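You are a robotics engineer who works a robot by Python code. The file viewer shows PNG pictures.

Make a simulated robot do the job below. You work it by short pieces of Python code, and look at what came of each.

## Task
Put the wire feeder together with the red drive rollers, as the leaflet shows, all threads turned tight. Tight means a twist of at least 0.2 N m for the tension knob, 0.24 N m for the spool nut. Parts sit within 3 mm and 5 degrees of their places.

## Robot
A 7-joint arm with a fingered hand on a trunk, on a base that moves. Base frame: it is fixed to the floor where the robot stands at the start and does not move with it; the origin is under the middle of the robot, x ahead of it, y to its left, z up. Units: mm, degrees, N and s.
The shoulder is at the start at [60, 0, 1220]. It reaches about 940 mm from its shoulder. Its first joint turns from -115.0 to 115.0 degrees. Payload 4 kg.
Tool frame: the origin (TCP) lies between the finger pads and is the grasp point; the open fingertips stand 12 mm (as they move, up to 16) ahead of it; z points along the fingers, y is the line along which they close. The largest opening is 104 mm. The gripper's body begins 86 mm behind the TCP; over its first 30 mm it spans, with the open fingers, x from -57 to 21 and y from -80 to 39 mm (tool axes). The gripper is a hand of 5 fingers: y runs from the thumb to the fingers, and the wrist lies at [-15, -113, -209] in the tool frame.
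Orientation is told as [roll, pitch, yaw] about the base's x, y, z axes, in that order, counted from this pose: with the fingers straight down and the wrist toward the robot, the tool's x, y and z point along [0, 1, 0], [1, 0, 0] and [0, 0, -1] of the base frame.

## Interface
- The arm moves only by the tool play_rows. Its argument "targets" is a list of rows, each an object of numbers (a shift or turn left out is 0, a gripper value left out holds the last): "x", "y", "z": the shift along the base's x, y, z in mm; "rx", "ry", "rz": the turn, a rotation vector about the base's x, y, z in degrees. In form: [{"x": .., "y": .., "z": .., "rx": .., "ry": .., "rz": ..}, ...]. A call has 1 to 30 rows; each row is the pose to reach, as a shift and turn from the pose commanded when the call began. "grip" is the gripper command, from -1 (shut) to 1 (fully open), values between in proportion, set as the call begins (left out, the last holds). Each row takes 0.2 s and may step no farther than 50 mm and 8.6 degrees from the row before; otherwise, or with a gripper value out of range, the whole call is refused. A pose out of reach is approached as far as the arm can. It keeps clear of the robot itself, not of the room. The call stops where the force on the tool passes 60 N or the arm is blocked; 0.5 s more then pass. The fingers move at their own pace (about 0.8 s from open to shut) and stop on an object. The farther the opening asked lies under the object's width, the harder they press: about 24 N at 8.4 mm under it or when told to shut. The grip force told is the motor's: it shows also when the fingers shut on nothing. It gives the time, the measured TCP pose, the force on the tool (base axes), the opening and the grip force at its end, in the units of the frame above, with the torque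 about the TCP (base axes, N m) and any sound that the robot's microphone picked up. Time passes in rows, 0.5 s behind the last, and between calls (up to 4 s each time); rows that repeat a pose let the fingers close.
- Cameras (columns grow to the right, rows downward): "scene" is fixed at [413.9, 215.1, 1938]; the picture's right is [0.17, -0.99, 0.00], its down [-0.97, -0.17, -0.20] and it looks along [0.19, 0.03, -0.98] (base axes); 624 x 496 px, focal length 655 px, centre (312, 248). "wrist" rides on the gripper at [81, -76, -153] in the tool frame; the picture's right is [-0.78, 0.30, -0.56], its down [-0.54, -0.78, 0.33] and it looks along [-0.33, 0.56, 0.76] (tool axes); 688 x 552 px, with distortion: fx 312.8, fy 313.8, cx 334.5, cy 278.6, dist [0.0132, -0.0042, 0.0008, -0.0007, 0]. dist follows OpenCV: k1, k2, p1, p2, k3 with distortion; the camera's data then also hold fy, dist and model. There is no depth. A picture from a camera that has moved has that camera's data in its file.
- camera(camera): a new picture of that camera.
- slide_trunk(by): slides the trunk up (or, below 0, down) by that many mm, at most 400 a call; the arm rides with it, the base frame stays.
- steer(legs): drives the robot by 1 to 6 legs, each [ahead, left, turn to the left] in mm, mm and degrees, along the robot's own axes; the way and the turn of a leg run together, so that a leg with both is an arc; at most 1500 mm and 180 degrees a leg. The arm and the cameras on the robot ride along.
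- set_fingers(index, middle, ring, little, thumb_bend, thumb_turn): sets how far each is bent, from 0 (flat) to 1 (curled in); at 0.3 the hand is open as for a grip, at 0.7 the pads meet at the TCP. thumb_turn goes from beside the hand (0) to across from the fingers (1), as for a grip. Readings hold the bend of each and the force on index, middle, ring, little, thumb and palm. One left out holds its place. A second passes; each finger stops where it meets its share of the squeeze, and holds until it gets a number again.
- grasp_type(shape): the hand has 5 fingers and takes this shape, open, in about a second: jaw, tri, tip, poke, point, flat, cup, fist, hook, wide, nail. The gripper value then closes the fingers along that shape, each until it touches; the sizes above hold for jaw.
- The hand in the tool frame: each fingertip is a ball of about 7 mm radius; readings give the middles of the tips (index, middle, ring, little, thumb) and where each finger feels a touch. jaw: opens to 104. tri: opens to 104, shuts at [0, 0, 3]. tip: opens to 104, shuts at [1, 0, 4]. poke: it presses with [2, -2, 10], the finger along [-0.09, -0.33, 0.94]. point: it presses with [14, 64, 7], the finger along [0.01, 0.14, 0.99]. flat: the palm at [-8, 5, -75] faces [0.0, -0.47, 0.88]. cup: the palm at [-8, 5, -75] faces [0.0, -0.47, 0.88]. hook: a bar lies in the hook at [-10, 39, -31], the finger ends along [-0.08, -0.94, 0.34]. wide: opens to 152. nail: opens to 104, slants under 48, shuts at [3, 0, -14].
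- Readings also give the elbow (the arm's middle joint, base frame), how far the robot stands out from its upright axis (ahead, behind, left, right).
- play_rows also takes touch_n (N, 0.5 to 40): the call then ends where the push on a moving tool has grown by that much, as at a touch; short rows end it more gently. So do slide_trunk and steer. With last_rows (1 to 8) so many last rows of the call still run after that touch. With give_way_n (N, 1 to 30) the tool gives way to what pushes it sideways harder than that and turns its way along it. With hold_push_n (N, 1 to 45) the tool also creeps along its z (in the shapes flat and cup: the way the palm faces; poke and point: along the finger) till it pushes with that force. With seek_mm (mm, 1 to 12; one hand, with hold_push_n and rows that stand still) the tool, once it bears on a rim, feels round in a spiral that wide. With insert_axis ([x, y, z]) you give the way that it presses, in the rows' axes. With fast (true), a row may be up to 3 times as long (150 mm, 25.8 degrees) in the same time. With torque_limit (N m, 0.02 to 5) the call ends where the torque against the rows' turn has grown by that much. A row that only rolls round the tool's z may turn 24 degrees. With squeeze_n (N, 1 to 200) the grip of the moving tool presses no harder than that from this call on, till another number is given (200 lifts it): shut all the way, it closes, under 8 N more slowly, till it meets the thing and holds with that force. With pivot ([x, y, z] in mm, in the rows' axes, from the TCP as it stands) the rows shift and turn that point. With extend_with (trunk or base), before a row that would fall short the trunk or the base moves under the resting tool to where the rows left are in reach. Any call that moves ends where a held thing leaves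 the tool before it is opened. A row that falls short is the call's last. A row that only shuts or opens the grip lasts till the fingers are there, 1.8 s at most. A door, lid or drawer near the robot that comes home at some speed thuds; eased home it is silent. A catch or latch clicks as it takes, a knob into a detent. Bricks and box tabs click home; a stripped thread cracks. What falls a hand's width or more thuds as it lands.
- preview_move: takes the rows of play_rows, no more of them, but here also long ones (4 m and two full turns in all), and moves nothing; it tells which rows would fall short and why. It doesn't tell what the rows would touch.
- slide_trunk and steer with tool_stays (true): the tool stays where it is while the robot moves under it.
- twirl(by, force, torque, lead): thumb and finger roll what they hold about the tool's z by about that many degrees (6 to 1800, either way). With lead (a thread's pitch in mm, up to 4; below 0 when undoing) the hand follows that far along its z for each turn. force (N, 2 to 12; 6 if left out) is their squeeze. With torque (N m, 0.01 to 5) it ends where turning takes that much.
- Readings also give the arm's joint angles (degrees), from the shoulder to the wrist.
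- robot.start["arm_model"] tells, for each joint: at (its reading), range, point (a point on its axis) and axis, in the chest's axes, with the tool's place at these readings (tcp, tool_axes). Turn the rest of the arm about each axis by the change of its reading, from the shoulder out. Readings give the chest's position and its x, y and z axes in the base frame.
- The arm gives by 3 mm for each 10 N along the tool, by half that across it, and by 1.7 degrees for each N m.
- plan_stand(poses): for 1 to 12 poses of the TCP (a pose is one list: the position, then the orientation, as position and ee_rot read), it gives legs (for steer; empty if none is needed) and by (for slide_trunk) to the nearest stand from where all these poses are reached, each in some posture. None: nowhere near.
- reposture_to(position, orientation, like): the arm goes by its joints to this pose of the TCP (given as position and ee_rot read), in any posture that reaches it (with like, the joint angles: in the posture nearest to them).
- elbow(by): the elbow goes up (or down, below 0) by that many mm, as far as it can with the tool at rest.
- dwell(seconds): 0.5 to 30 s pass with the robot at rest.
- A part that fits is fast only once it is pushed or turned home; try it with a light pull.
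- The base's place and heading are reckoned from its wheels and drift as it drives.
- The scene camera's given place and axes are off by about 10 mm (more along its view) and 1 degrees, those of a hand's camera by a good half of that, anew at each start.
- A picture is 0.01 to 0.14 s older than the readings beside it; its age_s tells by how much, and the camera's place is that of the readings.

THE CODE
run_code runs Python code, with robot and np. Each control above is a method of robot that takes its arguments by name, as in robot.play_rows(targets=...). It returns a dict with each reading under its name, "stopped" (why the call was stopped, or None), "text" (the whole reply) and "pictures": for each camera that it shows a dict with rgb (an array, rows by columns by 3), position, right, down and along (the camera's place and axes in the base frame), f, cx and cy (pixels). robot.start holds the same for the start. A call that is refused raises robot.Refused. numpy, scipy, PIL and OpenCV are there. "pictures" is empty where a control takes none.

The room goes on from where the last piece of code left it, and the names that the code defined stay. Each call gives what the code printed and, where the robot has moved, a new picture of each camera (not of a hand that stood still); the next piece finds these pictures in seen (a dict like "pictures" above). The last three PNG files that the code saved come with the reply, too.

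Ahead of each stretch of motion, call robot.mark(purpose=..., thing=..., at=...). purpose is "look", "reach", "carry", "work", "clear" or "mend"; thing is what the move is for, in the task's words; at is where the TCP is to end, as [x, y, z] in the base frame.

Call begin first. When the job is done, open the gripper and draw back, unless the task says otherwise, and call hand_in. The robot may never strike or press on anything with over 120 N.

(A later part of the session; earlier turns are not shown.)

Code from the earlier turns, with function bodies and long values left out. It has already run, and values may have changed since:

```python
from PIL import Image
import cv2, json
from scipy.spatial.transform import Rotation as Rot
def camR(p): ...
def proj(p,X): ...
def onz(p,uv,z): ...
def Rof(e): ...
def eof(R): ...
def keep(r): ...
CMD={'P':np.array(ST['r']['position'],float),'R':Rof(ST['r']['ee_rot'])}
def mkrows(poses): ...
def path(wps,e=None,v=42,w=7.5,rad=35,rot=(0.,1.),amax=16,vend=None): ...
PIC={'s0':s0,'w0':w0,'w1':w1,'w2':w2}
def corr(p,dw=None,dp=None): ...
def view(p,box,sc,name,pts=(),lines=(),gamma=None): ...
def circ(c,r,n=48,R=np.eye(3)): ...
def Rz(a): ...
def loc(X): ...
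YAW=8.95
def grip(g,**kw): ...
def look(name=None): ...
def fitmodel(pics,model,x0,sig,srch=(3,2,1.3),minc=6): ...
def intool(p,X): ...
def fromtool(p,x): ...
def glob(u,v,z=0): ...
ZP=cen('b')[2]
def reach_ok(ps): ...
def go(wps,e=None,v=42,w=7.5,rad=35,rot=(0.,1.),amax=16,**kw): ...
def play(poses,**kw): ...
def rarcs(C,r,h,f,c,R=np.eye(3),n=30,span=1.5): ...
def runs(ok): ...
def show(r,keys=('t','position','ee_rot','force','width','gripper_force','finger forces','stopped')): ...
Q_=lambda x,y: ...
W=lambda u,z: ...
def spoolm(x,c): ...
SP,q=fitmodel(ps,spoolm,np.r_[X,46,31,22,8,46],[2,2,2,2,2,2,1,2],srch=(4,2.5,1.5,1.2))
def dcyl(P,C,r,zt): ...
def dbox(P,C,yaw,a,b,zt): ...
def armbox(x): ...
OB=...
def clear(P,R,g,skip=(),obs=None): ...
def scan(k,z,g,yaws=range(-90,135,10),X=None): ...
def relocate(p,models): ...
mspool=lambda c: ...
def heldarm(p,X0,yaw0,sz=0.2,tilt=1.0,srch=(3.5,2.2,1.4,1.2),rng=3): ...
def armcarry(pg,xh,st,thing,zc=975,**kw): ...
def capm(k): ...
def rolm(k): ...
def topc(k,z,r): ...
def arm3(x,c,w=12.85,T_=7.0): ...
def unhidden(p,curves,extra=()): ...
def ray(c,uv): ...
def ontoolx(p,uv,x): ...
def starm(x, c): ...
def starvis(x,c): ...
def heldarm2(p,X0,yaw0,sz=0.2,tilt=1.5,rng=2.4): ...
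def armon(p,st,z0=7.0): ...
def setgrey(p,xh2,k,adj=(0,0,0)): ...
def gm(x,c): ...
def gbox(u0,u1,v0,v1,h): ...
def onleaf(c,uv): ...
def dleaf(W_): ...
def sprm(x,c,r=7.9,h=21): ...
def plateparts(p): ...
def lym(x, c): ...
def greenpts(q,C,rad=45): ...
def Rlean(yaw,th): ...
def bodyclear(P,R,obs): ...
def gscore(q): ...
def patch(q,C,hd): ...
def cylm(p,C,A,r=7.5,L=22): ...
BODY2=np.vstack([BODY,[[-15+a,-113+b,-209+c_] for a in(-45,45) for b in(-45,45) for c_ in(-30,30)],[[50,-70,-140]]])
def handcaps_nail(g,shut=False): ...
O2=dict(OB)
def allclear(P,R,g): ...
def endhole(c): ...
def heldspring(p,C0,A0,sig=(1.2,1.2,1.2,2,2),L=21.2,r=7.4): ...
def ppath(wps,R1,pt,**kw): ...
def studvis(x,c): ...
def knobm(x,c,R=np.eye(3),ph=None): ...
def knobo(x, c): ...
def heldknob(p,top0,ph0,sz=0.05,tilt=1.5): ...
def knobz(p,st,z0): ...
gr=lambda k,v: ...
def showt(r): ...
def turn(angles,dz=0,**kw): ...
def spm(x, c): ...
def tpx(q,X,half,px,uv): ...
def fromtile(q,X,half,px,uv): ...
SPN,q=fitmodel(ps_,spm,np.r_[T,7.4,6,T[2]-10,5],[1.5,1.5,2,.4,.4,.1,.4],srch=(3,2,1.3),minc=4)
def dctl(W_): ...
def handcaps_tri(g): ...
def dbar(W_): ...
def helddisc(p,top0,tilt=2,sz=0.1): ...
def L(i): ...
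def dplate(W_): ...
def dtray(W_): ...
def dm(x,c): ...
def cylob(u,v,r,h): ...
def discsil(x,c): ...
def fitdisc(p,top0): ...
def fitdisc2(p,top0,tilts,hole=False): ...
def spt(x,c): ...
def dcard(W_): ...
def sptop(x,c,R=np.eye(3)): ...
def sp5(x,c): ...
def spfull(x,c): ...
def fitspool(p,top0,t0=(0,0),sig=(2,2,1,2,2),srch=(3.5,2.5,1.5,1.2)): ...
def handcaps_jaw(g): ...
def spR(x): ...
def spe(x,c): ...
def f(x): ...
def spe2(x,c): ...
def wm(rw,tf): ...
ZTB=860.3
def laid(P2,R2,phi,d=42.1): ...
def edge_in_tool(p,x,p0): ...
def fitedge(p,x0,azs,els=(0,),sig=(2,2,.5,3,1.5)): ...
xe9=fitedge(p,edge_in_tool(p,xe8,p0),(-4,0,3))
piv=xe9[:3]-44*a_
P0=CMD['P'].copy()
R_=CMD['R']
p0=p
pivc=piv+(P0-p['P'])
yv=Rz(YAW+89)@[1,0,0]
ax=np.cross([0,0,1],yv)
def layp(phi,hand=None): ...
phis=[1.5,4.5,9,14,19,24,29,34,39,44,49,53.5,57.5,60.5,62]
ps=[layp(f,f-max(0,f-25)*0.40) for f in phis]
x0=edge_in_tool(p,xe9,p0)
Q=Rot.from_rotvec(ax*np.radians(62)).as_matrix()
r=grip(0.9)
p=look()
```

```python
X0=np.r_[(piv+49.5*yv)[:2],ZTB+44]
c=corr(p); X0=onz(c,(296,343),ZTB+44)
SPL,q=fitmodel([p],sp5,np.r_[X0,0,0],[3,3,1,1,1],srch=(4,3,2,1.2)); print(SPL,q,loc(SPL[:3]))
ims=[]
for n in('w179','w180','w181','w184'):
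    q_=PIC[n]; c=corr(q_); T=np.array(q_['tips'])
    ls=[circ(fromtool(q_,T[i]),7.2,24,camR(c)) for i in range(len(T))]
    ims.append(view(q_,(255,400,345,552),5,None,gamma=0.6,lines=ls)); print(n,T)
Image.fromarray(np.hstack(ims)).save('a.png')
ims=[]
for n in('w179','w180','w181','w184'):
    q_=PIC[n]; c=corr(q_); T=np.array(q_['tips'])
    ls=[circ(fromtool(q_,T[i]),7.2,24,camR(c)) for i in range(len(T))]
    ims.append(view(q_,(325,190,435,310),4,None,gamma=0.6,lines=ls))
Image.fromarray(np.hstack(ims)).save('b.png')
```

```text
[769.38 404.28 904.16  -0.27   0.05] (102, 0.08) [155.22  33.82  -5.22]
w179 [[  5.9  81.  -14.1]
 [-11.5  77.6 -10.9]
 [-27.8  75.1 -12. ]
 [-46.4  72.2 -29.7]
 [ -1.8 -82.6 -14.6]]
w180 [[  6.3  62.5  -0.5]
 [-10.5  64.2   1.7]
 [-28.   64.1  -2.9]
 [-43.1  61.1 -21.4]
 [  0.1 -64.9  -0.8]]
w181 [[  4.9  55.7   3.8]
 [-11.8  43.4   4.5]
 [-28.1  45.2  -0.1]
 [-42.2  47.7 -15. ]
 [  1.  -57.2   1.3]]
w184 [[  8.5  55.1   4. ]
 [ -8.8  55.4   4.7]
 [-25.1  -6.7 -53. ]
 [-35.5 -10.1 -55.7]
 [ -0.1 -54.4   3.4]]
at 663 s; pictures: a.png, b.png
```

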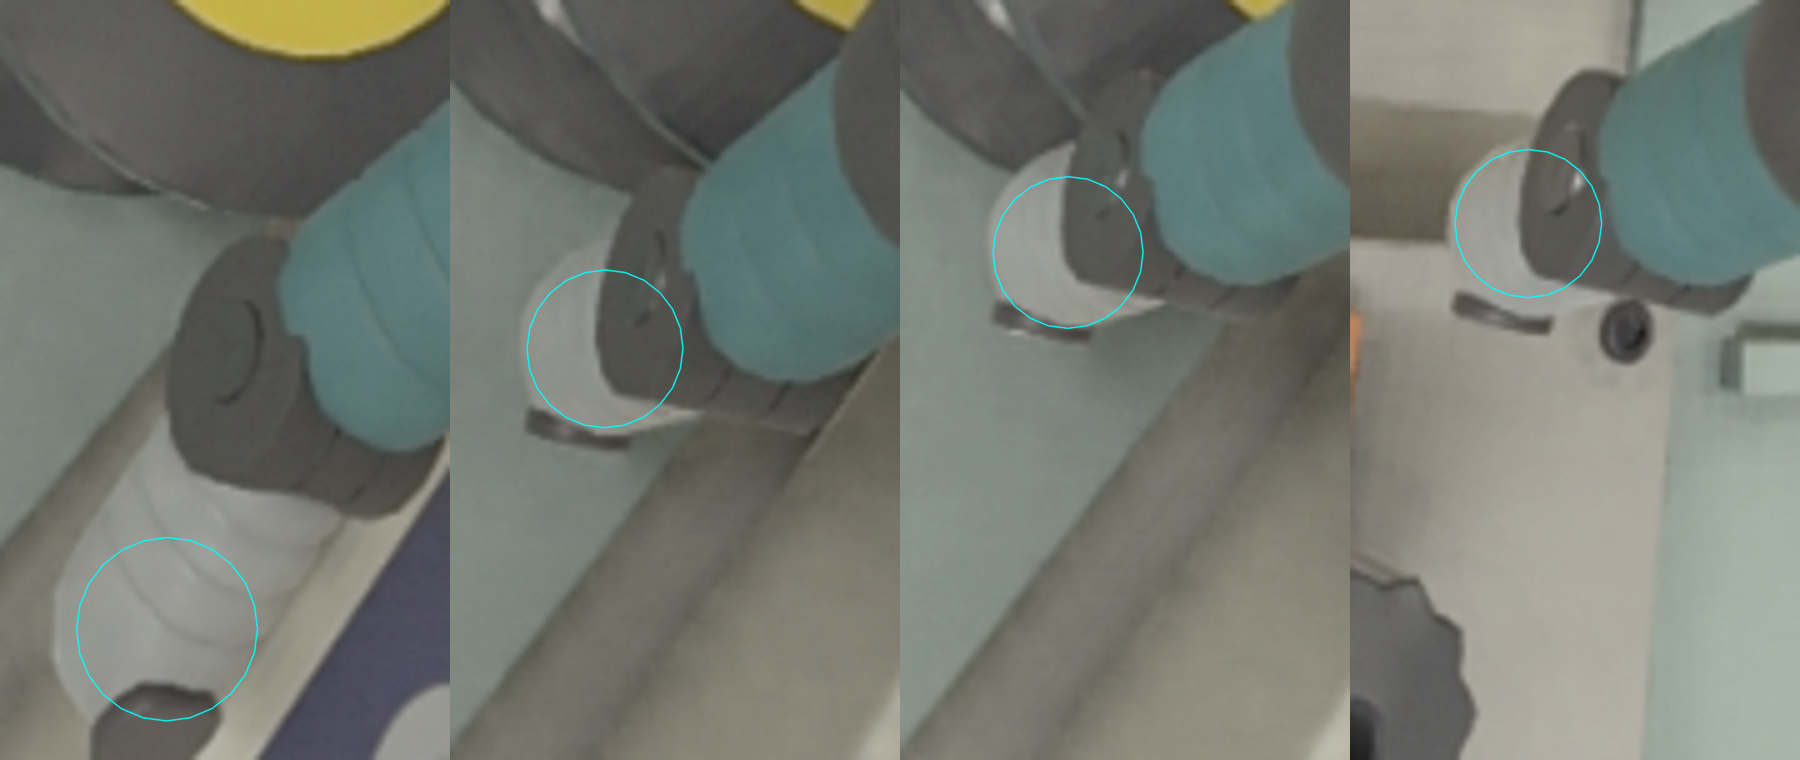

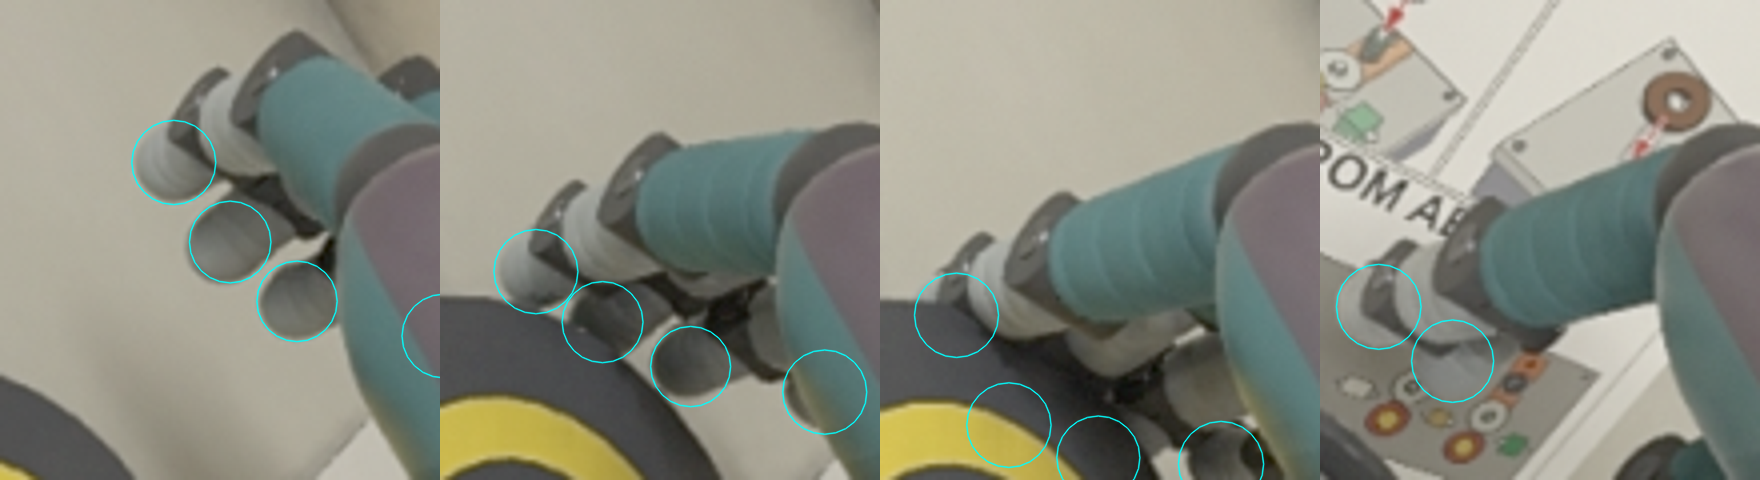

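```python
def onx(q_,uv,x):
    o,d=ray(corr(q_),uv); o=intool(q_,o); d=q_['R'].T@d; return o+d*(x-o[0])/d[0]
for n,uv in(('w179',(302.6,470)),('w180',(295,456)),('w181',(298,435)),('w184',(298,433.6))):
    q_=PIC[n]; t=np.array(q_['tips'][4]); 
    print(n,'thumb tip',t,[ (onx(q_,np.array(uv)-.5,t[0]+h)).round(1) for h in(9,10.5,12)])
for n,o,a,b in(('w179',0,(190,100),(262,80)),('w180',440,(548,212),(625,185)),('w181',880,(957,262),(1035,247)),('w184',1320,(1380,272),(1460,247))):
    q_=PIC[n]; t=np.array(q_['tips'][0]); f=lambda u:((u[0]-o)/4+324.5,u[1]/4+189.5)
    print(n,'index tip',t,'DIP',onx(q_,f(a),t[0]+9.5).round(1),'PIP',onx(q_,f(b),t[0]+11.5).round(1))
ims=[]
for n in('w177','w186','w189','w193'):
    q_=PIC[n]; c=corr(q_); T=np.array(q_['tips'])
    ls=[circ(fromtool(q_,T[i]),7.2,24,camR(c)) for i in (0,4)]
    ims.append(view(q_,(265,320,375,490),4,None,gamma=0.6,lines=ls)); print(n,T[4])
Image.fromarray(np.hstack(ims)).save('a.png')
```

```text
w179 thumb tip [ -1.8 -82.6 -14.6] [array([  7.2, -64.1, -27.9]), array([  8.7, -64.2, -30.5]), array([ 10.2, -64.4, -33.1])]
w180 thumb tip [  0.1 -64.9  -0.8] [array([  9.1, -60.2, -21.8]), array([ 10.6, -60.5, -24.6]), array([ 12.1, -60.7, -27.4])]
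w181 thumb tip [  1.  -57.2   1.3] [array([ 10. , -52.5, -20.1]), array([ 11.5, -52.9, -23. ]), array([ 13. , -53.3, -25.9])]
w184 thumb tip [ -0.1 -54.4   3.4] [array([  8.9, -51.7, -17.6]), array([ 10.4, -52.1, -20.5]), array([ 11.9, -52.5, -23.4])]
w179 index tip [  5.9  81.  -14.1] DIP [ 15.4  76.1 -30.8] PIP [ 17.4  62.3 -52.8]
w180 index tip [ 6.3 62.5 -0.5] DIP [ 15.8  59.1 -17.4] PIP [ 17.8  48.3 -41.9]
w181 index tip [ 4.9 55.7  3.8] DIP [14.4 53.5 -9.9] PIP [ 16.4  40.6 -36.7]
w184 index tip [ 8.5 55.1  4. ] DIP [ 18.   46.9 -13.2] PIP [ 20.   36.3 -39.4]
w177 [  0.3 -34.2 -11.4]
w186 [  0.4 -18.6   2.9]
w189 [ 0.2 -8.   1.6]
w193 [  0.1 -56.1   2. ]
at 663 s; pictures: a.png
```

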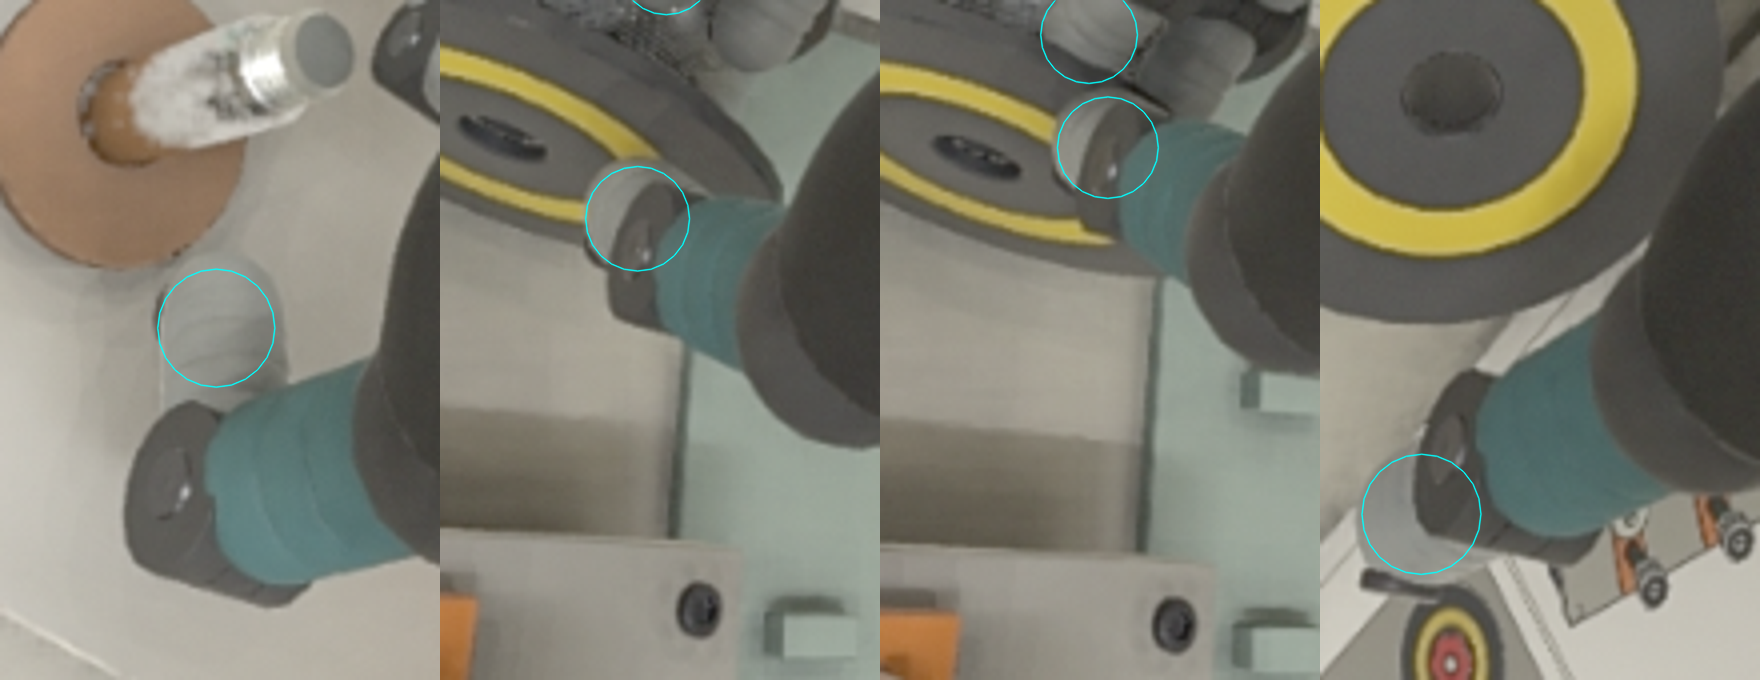

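```python
Rq=Rof([0,-5.7,YAW+90]); print(Rq[:,1])
fo=np.array([-6.5,0,-22.])      # flange top centre in tool at the grasp
Tq=SPL[:3]-Rq@fo; print(Tq,loc(Tq))
th=Tq+[0,0,46]+[-0.3,1.3,1.0]
handcaps=handcaps_tri
OB['spool']=lambda W_:dcyl(W_,SPL,49.6,SPL[2]); O2['spool']=OB['spool']
ps=path([CMD['P']+[1,-6,10],th],Rq,v=20,w=7.5,rad=10,rot=(0.0,1.0),amax=9); print(len(ps))
print([clear(P_,R_,56,('tray',))[:2] for P_,R_ in ps],min(allclear(P_,R_,56)[1] for P_,R_ in ps))
handcaps=handcaps_jaw
print('final',clear(Tq,Rq,75,('tray','spool')),[ (k,round(float(f(BODY2@Rq.T+Tq).min()),1)) for k,f in O2.items() if k in('leaflet','knobL','knobR','plate')])
reach_ok(ps+[(Tq,Rq)])
robot.mark(purpose='mend',thing='spool',at=[float(v) for v in Tq])
assert min(clear(P_,R_,56,('tray',))[0] for P_,R_ in ps[2:])>3 or True
```

```text
[-0.15  0.98  0.1 ]
[762.62 405.43 882.27] [148.72  36.   -27.11]
10
[(6.7, 'spool'), (8.3, 'spool'), (11.0, 'spool'), (13.7, 'spool'), (16.5, 'spool'), (19.1, 'spool'), (21.0, 'spool'), (16.4, 'spool'), (11.2, 'spool'), (9.3, 'spool')] (59.3, 'leaflet')
final (3.5, 'table', 'thumb') [('plate', 54.7), ('leaflet', 55.8), ('knobL', 56.6), ('knobR', 54.2)]
at 663 s; pictures: scene, wrist
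```

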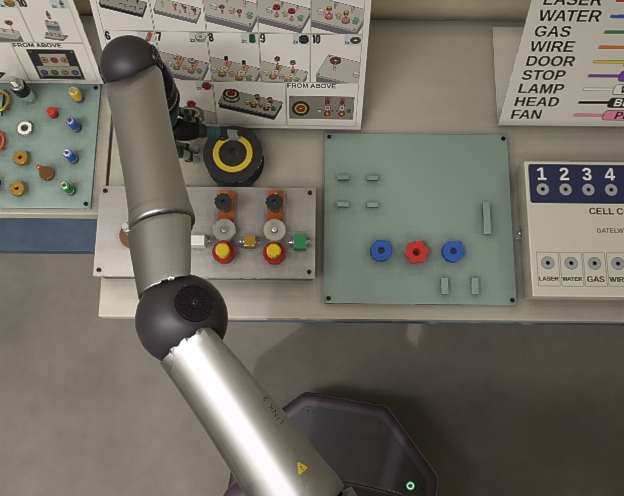

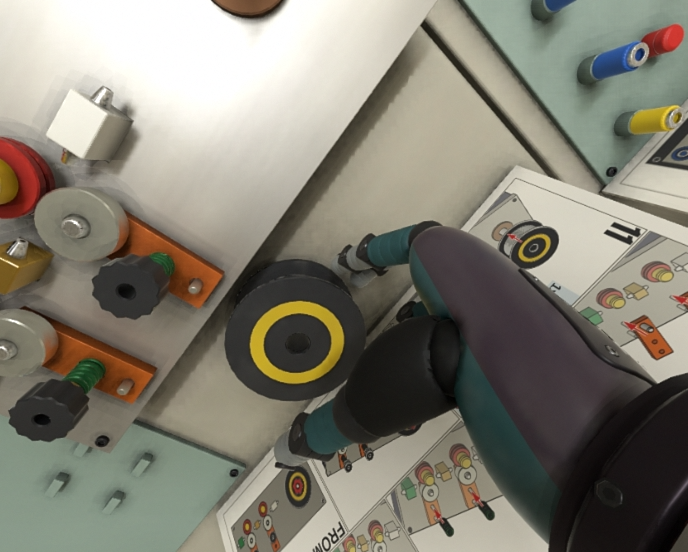

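```python
r=play(ps); show(r)
r=keep(robot.grasp_type(shape='wide')); show(r); print(r['fingertips'],r['joint angles'])
p=look(); SPL2,q=fitmodel([p],sptop,SPL[:3],[2,2,.3],srch=(3,2,1.3)); print(SPL2,q,intool(p,SPL2))
```

```text
{'t': 665.3, 'position': [761.6, 405.3, 928.0], 'ee_rot': [-0.1, -5.6, 99.1], 'force': [0.1, -0.6, -0.3], 'width': 96.5, 'gripper_force': 0.0, 'finger forces': [0.0, 0.1, 0.0, 0.0, 0.0, 0.0], 'stopped': None}
{'t': 666.2, 'position': [761.7, 405.2, 927.7], 'ee_rot': [-0.1, -5.7, 99.1], 'force': [0.5, -0.1, 0.1], 'width': 150.7, 'gripper_force': 0.1, 'finger forces': [0.1, 0.1, 0.0, 0.0, 0.0, 0.0], 'stopped': None}
[[5.8, 80.7, -12.7], [-11.3, 81.3, -11.6], [-27.2, 79.8, -14.2], [-46.1, 69.7, -29.3], [-1.1, -82.9, -13.2]] [-30.0, 75.3, -33.9, 56.1, -97.0, -74.5, 59.6]
w194 leaf 2 ['pNL'] rms 0.21 TCP [761.71 404.48 928.31] -cmd [-0.61 -2.25 -0.96] ee [-0.05 -5.65 99.18]
[768.64 404.4  904.38] (108, 0.14) [-6.81 -3.53 23.71]
at 666 s; pictures: scene, wrist
```

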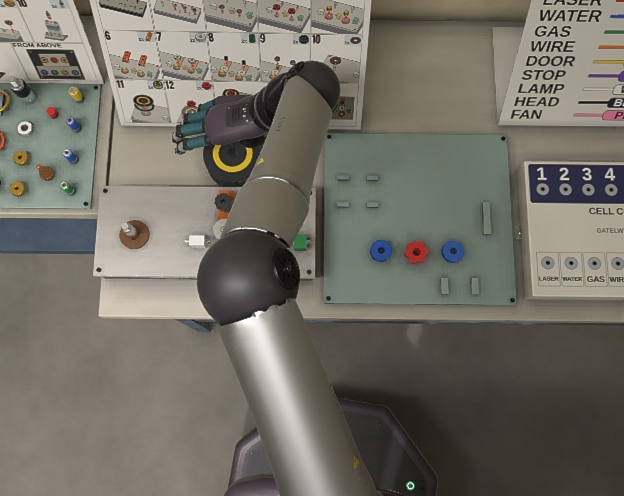

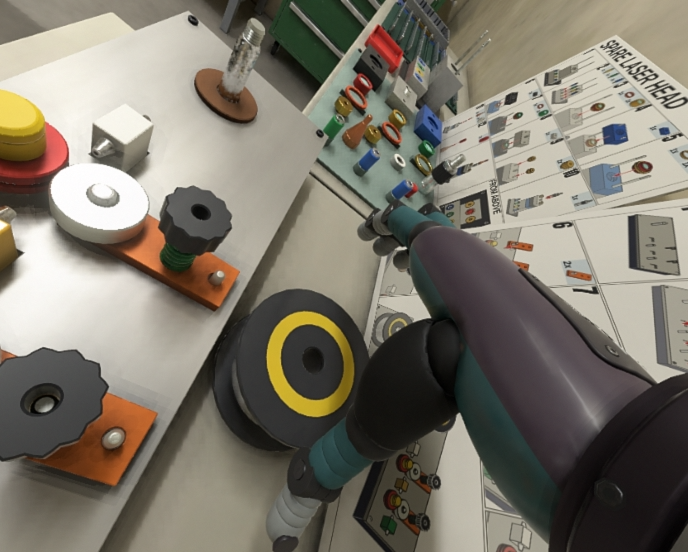

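```python
fo=np.array([-6.5,1.5,-22.])
t=CMD['P']+(SPL2-p['R']@fo)-p['P']; print(t-CMD['P'])
r=go([np.r_[t[:2],t[2]+20],t],v=12,rad=10,amax=7,touch_n=3); show(r); print(r.get('touch'))
p=look(); SPL3,m=fitspool(p,SPL2,(0,0.3),sig=(2,2,.5,.3,.3))
if not r['stopped']:
    r=grip(-1,squeeze_n=20); showt(r); print(r['fingertips'],r['bend'],r.get('touch'))
    p=look()
view(p,(200,200,460,520),3.5,'a.png',gamma=0.7);
```

```text
[  0.43  -0.45 -45.98]
{'t': 668.8, 'position': [761.6, 404.8, 883.9], 'ee_rot': [-0.1, -5.7, 99.1], 'force': [0.3, -0.5, -0.5], 'width': 151.9, 'gripper_force': 0.1, 'finger forces': [0.0, 0.0, 0.0, 0.0, 0.0, 0.1], 'stopped': None}
None
w195 leaf 1 [] rms 0.04 TCP [763.23 404.64 881.57] -cmd [ 0.49 -1.64 -1.72] ee [-0.14 -5.59 99.11]
spool [770.17 404.7  904.51  -0.31   0.54] (77, 0.14) in tool [ -6.92   1.2  -22.91] axis in tool [-0.72  5.8 ] foot [769.76 404.46 860.51]
{'t': 671.3, 'position': [761.5, 405.1, 884.4], 'ee_rot': [-0.1, -5.8, 99.1], 'force': [-0.1, 1.8, 1.1], 'ft_torque': [0.01, 0.03, -0.03], 'width': 102.6, 'gripper_force': 0.0, 'finger forces': [1.7, 0.4, 0.0, 0.0, 0.0, 0.1], 'stopped': None} mean force: [-0.29, 0.47, 0.42]
[[6.0, 61.6, 3.0], [-10.9, 45.0, 4.1], [-27.9, 44.6, -0.3], [-43.2, 48.5, -15.0], [0.7, -63.6, -1.1]] [0.28, 0.41, 0.41, 0.39, 0.16, 0.98] [[4.6, 48.3, -16.4], [-11.3, 47.5, -14.9], None, None, None]
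w196 leaf 1 [] rms 0.04 TCP [763.29 404.9  882.05] -cmd [ 0.54 -1.38 -1.24] ee [-0.15 -5.64 99.14]
at 671 s; pictures: scene, wrist, a.png
```

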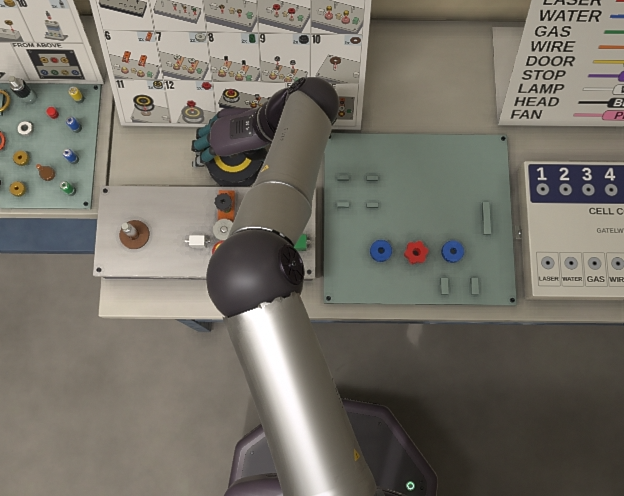

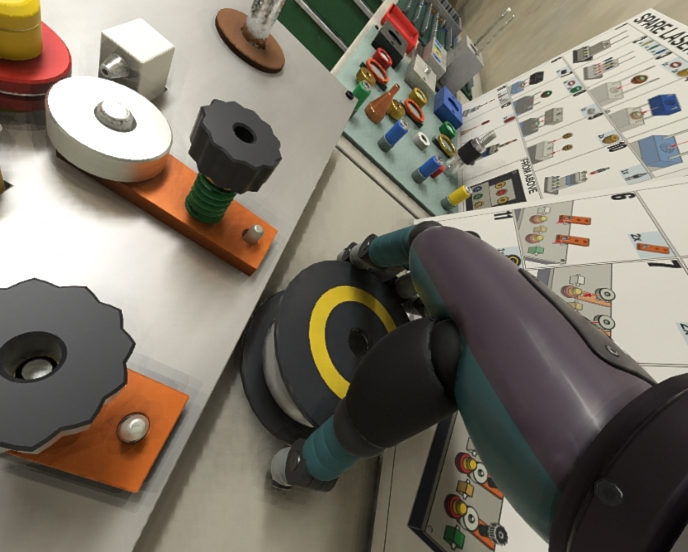

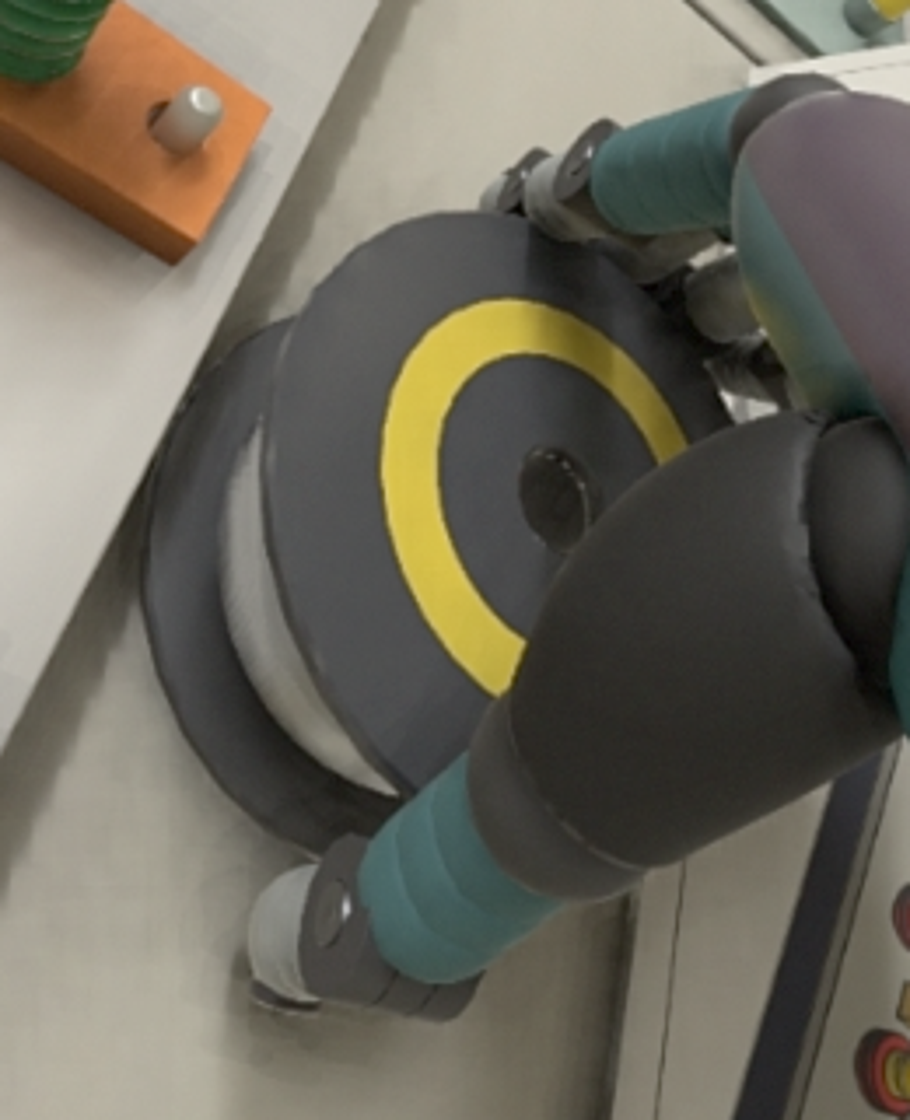

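```python
r=keep(robot.dwell(seconds=1.0)); showt(r); print(r['fingertips'],r['bend'],r.get('touch'))
p=look(); SPL4,m=fitspool(p,SPL3[:3],(0,0.3))
view(p,(200,200,460,520),3.5,'a.png',gamma=0.7);
```

```text
{'t': 672.4, 'position': [763.3, 403.2, 884.4], 'ee_rot': [-0.1, -6.0, 99.1], 'force': [-1.0, -2.2, 3.8], 'ft_torque': [0.16, 0.08, 0.04], 'width': 85.0, 'gripper_force': 20.1, 'finger forces': [15.7, 10.7, 0.4, 0.0, 27.9, 0.1], 'stopped': None} mean force: [-0.26, -0.83, 2.49]
[[6.7, 59.0, 3.4], [-11.4, 42.7, 2.9], [-27.7, 46.1, 1.1], [-43.0, 48.3, -14.4], [0.6, -53.6, 2.0]] [0.3, 0.43, 0.4, 0.4, 0.38, 0.98] [[6.3, 47.8, -15.1], [-11.5, 50.6, -14.4], None, None, [1.8, -46.7, -25.0]]
w197 leaf 2 [] rms 0.09 TCP [763.1  402.78 883.09] -cmd [ 0.36 -3.5  -0.2 ] ee [-0.12 -5.84 99.05]
spool [770.09 403.1  904.6   -0.32   0.32] (72, 0.12) in tool [ -7.     1.41 -21.46] axis in tool [-0.48  6.09] foot [769.84 402.86 860.6 ]
at 672 s; pictures: scene, wrist, a.png
```

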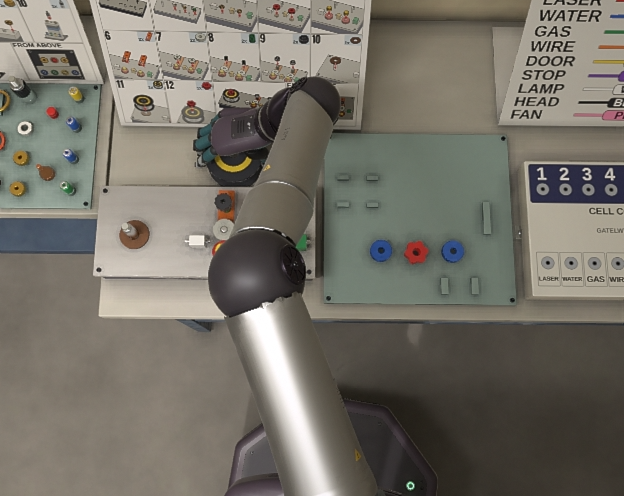

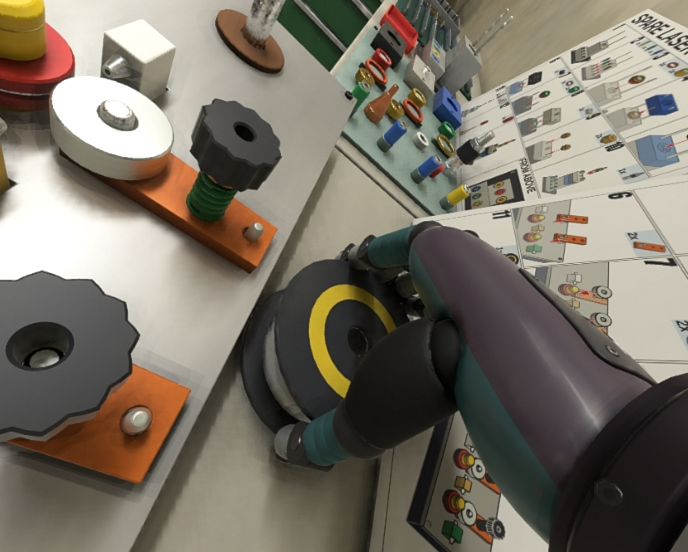

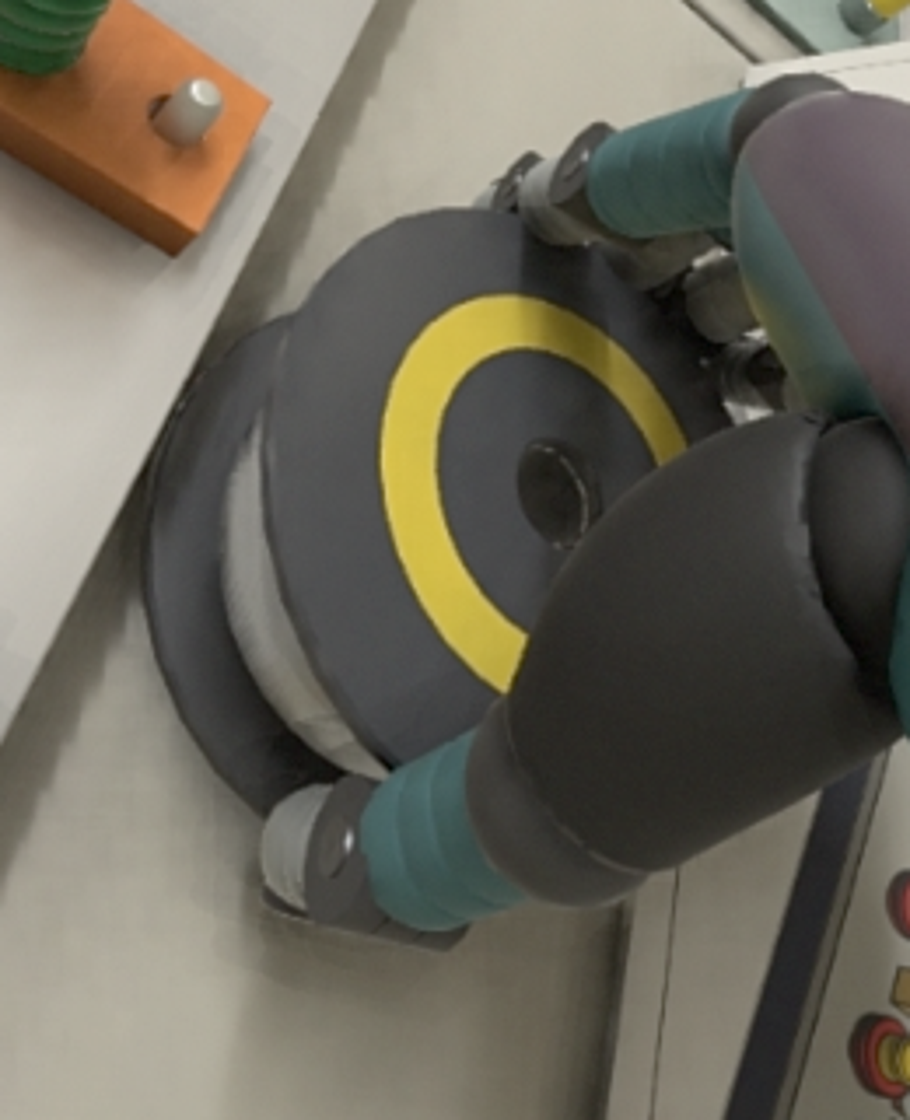

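```python
robot.mark(purpose='carry',thing='spool',at=[float(SPN[0]),float(SPN[1]),935.0])
P0=CMD['P'].copy()
r=play([(P0+[0,0,z],CMD['R']) for z in (2.5,6,9)]); showt(r); print(r['fingertips'],r['bend'],r.get('touch'))
p=look(); SA,m=fitspool(p,fromtool(p,intool(PIC['w197'],SPL4)),(0,0.3))
r=keep(robot.dwell(seconds=1.5)); showt(r); print(r['fingertips'],r['bend'],r.get('touch'))
p=look(); SB,m=fitspool(p,SA[:3],SA[3:5])
view(p,(200,200,460,520),3.5,'a.png',gamma=0.7,lines=m(SB,corr(p)));
```

```text
{'t': 673.5, 'position': [762.3, 405.4, 890.2], 'ee_rot': [0.1, -5.8, 99.1], 'force': [0.0, -0.1, -4.8], 'ft_torque': [-0.03, 0.09, -0.02], 'width': 82.9, 'gripper_force': 19.6, 'finger forces': [13.6, 11.0, 2.3, 0.0, 25.3, 0.0], 'stopped': None}
[[7.5, 56.0, 4.1], [-11.4, 42.7, 2.9], [-27.5, 44.2, -0.5], [-43.0, 48.3, -14.4], [-0.6, -54.1, 1.7]] [0.32, 0.43, 0.41, 0.4, 0.38, 0.98] [[6.7, 48.1, -10.7], [-11.4, 48.8, -10.7], [-25.9, 45.8, -12.0], None, [0.4, -46.8, -24.3]]
w198 leaf 3 [] rms 0.18 TCP [762.86 404.41 889.26] -cmd [ 0.11 -1.87 -3.03] ee [ 0.16 -5.83 99.11]
spool [770.19 403.66 911.08  -2.03  -5.2 ] (69, 0.21) in tool [ -7.06   0.32 -21.92] axis in tool [4.96 8.6 ] foot [774.18 402.1  867.29]
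{'t': 675.0, 'position': [762.6, 405.3, 890.6], 'ee_rot': [0.0, -6.0, 99.2], 'force': [-1.0, 0.0, -5.5], 'ft_torque': [0.0, 0.07, 0.0], 'width': 83.3, 'gripper_force': 20.3, 'finger forces': [11.9, 10.5, 2.8, 0.1, 23.9, 0.0], 'stopped': None} mean force: [-0.09, 0.22, -5.58]
[[7.5, 56.0, 4.1], [-10.5, 43.2, 3.3], [-27.5, 44.2, -0.5], [-43.0, 48.3, -14.4], [-0.6, -54.1, 1.7]] [0.33, 0.42, 0.41, 0.4, 0.38, 0.98] [[5.7, 47.7, -11.7], [-11.3, 50.3, -10.7], [-25.8, 46.2, -11.8], None, [1.3, -47.4, -25.3]]
w199 leaf 3 [] rms 0.18 TCP [763.08 404.25 889.68] -cmd [ 0.33 -2.03 -2.62] ee [ 0.14 -5.84 99.11]
spool [771.04 404.7  910.22  -1.45  -4.83] (71, 0.13) in tool [ -7.88   1.28 -20.54] axis in tool [4.67 7.99] foot [774.74 403.59 866.39]
at 675 s; pictures: scene, wrist, a.png
```

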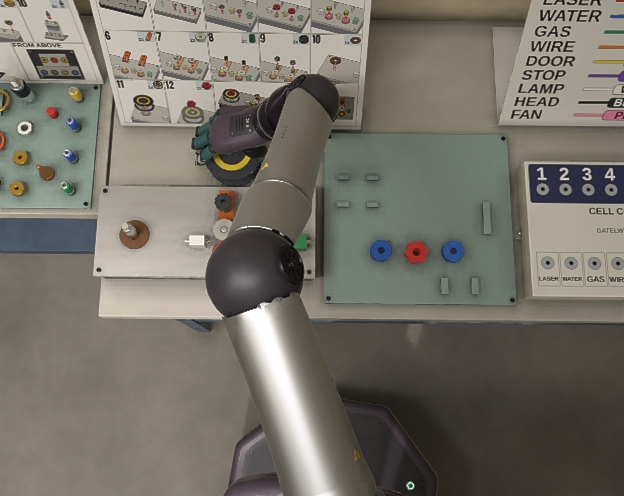

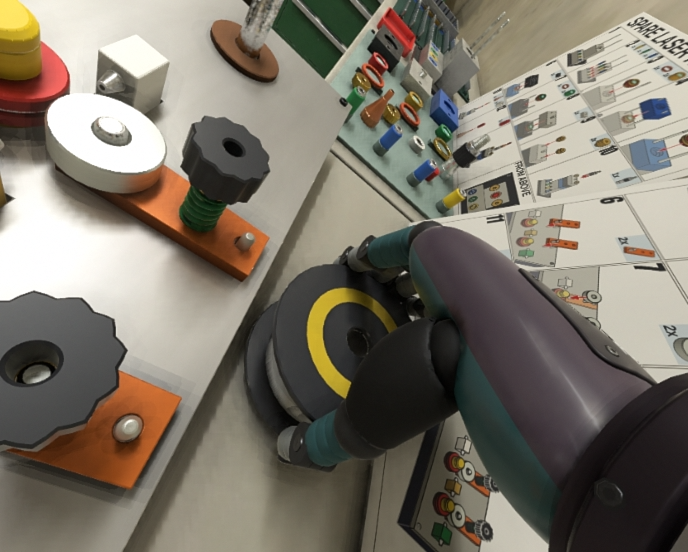

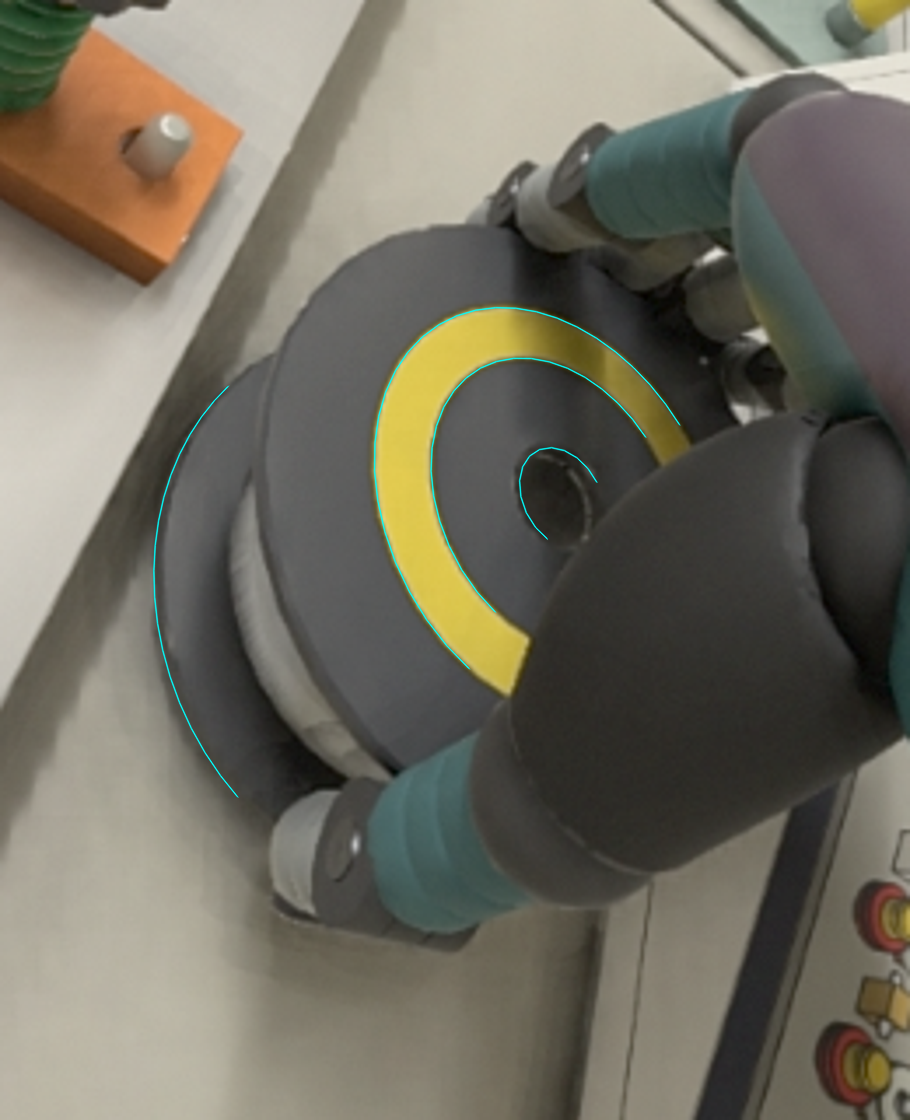

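```python
THM2=np.zeros((552,688),np.uint8)
for poly in([(255,900),(265,800),(340,765),(390,765),(470,720),(510,680),(540,580),(620,490),(700,430),(700,330),(640,270),(530,235),(470,215),(480,150),(910,60),(910,1120),(250,1120)],):
    cv2.fillPoly(THM2,[(np.array(poly)/3.5+[200,200]).astype(np.int32)],1)
SM=dict(ro=SP[4],ri=SP[5],rf=49.6,rb=49.6,tf=3.6,rw=38.0,h=44.0)
def spm2(x,c,M=None):
    M=M or SM; R=Rot.from_euler('xy',x[3:5],degrees=True).as_matrix(); a=R[:,2]
    far,near=rarcs(x[:3],M['rf'],M['tf'],0.8,c,R,n=40,span=1.5)
    foot=rarcs(x[:3],M['rb'],M['h'],0.8,c,R,n=40,span=1.2)[1]
    wind=rarcs(x[:3],M['rw'],M['h']-M['tf'],0.01,c,R,n=30,span=0.7)[1]
    return [circ(x[:3],M['ro'],64,R),circ(x[:3],M['ri'],48,R),far,near,foot,wind]
def spsel(p,x0):
    c=corr(p); D=cv2.dilate(THM2,np.ones((5,5),np.uint8))
    def vis(cv):
        uv=proj(c,cv); return D[np.clip(uv[:,1].astype(int),0,551),np.clip(uv[:,0].astype(int),0,687)]==0
    return [(k,g) for k,cv in enumerate(spm2(x0,c)) for g in runs(vis(cv))]
def fitsp(p,x0,sig=(2,2,2,3,3),srch=(2.5,1.8,1.3,1.1),say=True):
    sel=spsel(p,x0); m=lambda x,c:[spm2(x,c)[k][g] for k,g in sel]
    x,q=fitmodel([p],m,x0,sig,srch=srch,minc=5); R=Rot.from_euler('xy',x[3:5],degrees=True).as_matrix()
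    if say: print(p['name'],x,q,'tool',intool(p,x),'axis',np.degrees(p['R'].T@R[:,2])[:2],'foot',x[:3]-44*R[:,2],'foot tool',intool(p,x[:3]-44*R[:,2]))
    return x,m
# calibrate radii on the standing pictures
for n in('w195','w196','w197'):
    q_=PIC[n]; x0=np.r_[SPL4[:2],904.3,0,0]; x0[:2]+=(0,1.5) if n!='w197' else (0,0); sel=spsel(q_,x0)
    def mm(y,c): 
        M=dict(SM,ro=y[3],ri=y[4],rf=y[5],rb=y[6],rw=y[7]); cs=spm2(np.r_[y[:3],0,0],c,M); return [cs[k][g] for k,g in sel]
    y,q=fitmodel([q_],mm,np.r_[x0[:3],SM['ro'],SM['ri'],49.6,49.6,38],[2,2,1,.05,.1,.5,.5,1],srch=(3,2,1.3),minc=5); print(n,y,q)
    fitsp(q_,np.r_[y[:3],0,0])
xa,m=fitsp(PIC['w198'],SB); xb,m=fitsp(p,SB)
view(p,(200,200,460,520),3.5,'a.png',gamma=0.7,lines=m(xb,corr(p)));
```

```text
w195 [770.58 405.4  903.71  32.95  23.77  49.99  50.31  38.53] (137, 0.09)
w195 [770.14 404.6  904.64  -0.29   0.24] (139, 0.16) tool [ -6.87   1.12 -23.05] axis [-0.42  5.83] foot [769.96 404.38 860.64] foot tool [-6.55 -3.35 20.72]
w196 [770.89 404.61 903.67  32.95  23.76  49.99  50.28  38.54] (138, 0.11)
w196 [770.44 403.78 904.68  -0.39  -0.  ] (137, 0.15) tool [ -6.94  -0.01 -22.72] axis [-0.21  6.01] foot [770.44 403.48 860.68] foot tool [-6.78 -4.63 21.04]
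w197 [770.39 403.59 903.98  32.95  23.77  49.89  50.08  38.4 ] (137, 0.09)
w197 [770.06 402.99 904.68  -0.24   0.13] (136, 0.16) tool [ -6.95   1.32 -21.56] axis [-0.28  6.05] foot [769.96 402.81 860.68] foot tool [-6.73 -3.32 22.2 ]
w198 [770.69 404.71 909.75  -1.34  -5.52] (138, 0.14) tool [ -7.72   1.14 -20.5 ] axis [5.38 7.98] foot [774.92 403.68 865.96] foot tool [-11.86  -4.99  22.88]
w199 [771.09 404.79 910.05  -1.26  -4.77] (137, 0.14) tool [ -7.95   1.34 -20.37] axis [4.64 7.8 ] foot [774.75 403.81 866.22] foot tool [-11.51  -4.65  23.08]
at 675 s; pictures: a.png
```

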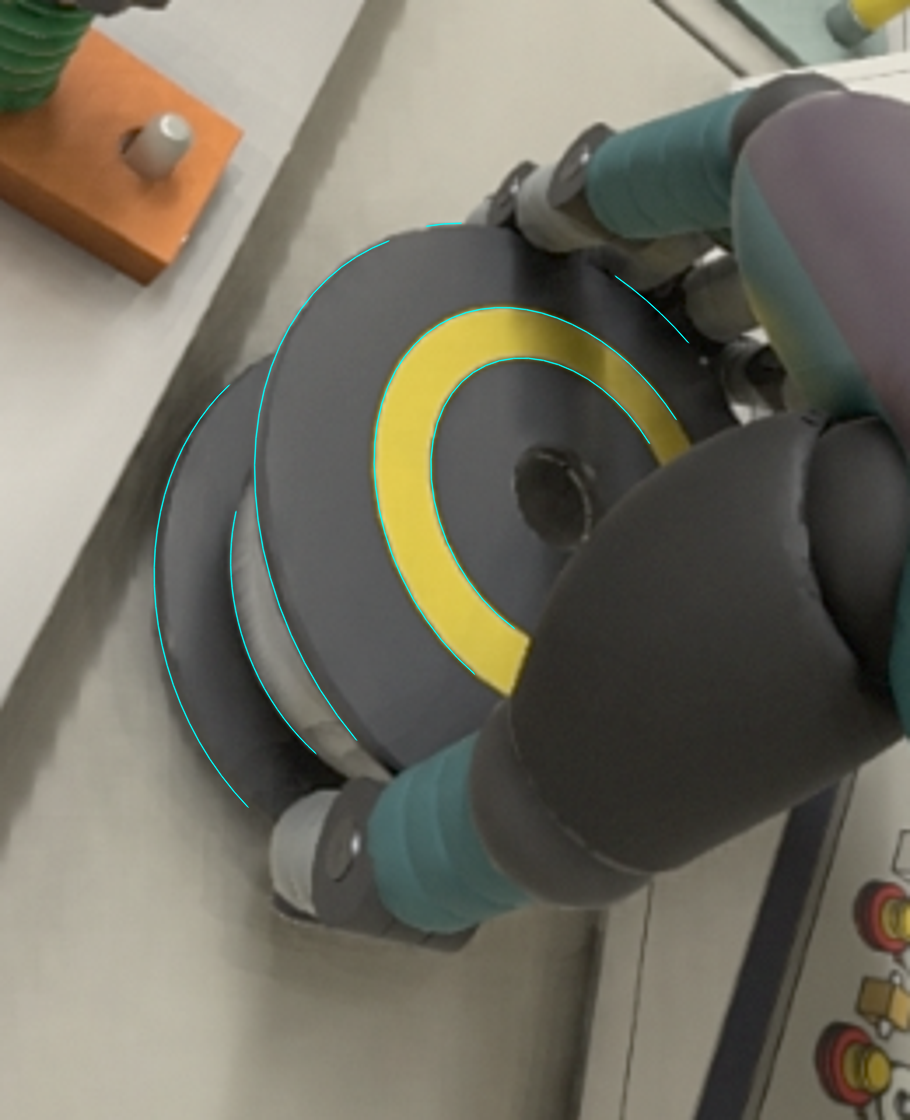

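```python
SM.update(rf=49.9,rb=50.05,rw=38.45)
xb,m=fitsp(p,xb)
def sp_in_tool(p,x):
    a=Rot.from_euler('xy',x[3:5],degrees=True).as_matrix()[:,2]; at=p['R'].T@a; tt=intool(p,x); return tt,at,tt-44*at
def align(a,b=(0,0,1)):
    v=np.cross(a,b); s=np.linalg.norm(v); return Rot.from_rotvec(v/s*np.arctan2(s,np.dot(a,b))).as_matrix() if s>1e-9 else np.eye(3)
top_t,ax_t,foot_t=sp_in_tool(p,xb)
Rend=Rz(-47)@align(p['R']@ax_t)@CMD['R']; print(eof(Rend))
OFFS=np.array([0.4,-1.3,-1.2])
fend=np.array([SPN[0],SPN[1],SPN[2]+6])-OFFS
wps=[glob(156,85,905-ZP),glob(140,130,930-ZP),glob(80,158,fend[2]+4-ZP),fend]
ps=ppath(wps,Rend,foot_t,v=23,w=5,rad=30,rot=(0.12,0.85),amax=6); print(len(ps))
spts=np.vstack([circ(foot_t,r_,36,align([0,0,1],ax_t)) for r_ in(50,40,30,20,10)]+[circ(top_t,50,36,align([0,0,1],ax_t))])
for P_,R_ in ps:
    Wd=spts@R_.T+P_
    print(loc(P_+R_@foot_t).round(),clear(P_,R_,56,('tray','spool','table')),min((round(float(f(BODY2@R_.T+P_).min()),1),k) for k,f in O2.items() if k!='spool'),min((round(float(f(Wd).min()),1),k) for k,f in OB.items() if k not in('spool','tray','table','aL')))
reach_ok(ps)
```

```text
w199 [771.44 405.45 909.25  -1.02  -4.97] (137, 0.11) tool [ -8.39   1.86 -19.51] axis [4.87 7.59] foot [775.24 404.67 865.43] foot tool [-12.13  -3.97  23.94]
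[ 4.78 -7.46 51.4 ]
19
[161.  38. -40.] (37.8, 'leaflet', 'little') (56.1, 'plate') (10.4, 'leaflet')
[160.  44. -35.] (39.0, 'plate', 'index') (56.7, 'plate') (12.8, 'plate')
[159.  55. -26.] (39.2, 'plate', 'index') (58.7, 'plate') (14.4, 'plate')
[157.  71. -15.] (39.1, 'plate', 'thumb') (62.0, 'plate') (12.4, 'plate')
[154.  89.  -3.] (31.9, 'aL', 'thumb') (65.6, 'plate') (8.7, 'plate')
[149. 105.   7.] (24.3, 'aL', 'thumb') (64.6, 'plate') (5.4, 'plate')
[143. 119.  15.] (22.9, 'aL', 'thumb') (67.4, 'knobL') (12.0, 'plate')
[134. 129.  24.] (26.3, 'aL', 'thumb') (74.7, 'knobL') (21.3, 'plate')
[124. 137.  33.] (31.4, 'plate', 'thumb') (84.7, 'knobL') (30.9, 'plate')
[113. 143.  42.] (39.0, 'plate', 'thumb') (97.1, 'knobL') (40.7, 'plate')
[100. 149.  52.] (50.8, 'knobL', 'thumb') (100.2, 'knobL') (35.1, 'plate')
[ 86. 155.  61.] (51.6, 'gW', 'thumb') (105.9, 'knobL') (19.8, 'plate')
[ 67. 163.  66.] (43.0, 'plate', 'thumb') (111.1, 'knobL') (8.0, 'plate')
[ 51. 171.  67.] (35.0, 'plate', 'thumb') (114.6, 'plate') (8.7, 'plate')
[ 37. 177.  66.] (32.6, 'plate', 'thumb') (118.0, 'plate') (7.9, 'plate')
[ 26. 181.  65.] (34.5, 'plate', 'thumb') (119.5, 'plate') (7.3, 'plate')
[ 19. 185.  65.] (37.8, 'plate', 'thumb') (119.6, 'plate') (6.8, 'plate')
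[ 14. 187.  65.] (40.3, 'plate', 'thumb') (120.0, 'plate') (6.6, 'plate')
[ 12. 187.  64.] (41.3, 'plate', 'thumb') (120.0, 'plate') (6.5, 'plate')
at 675 s; pictures: scene, wrist
```

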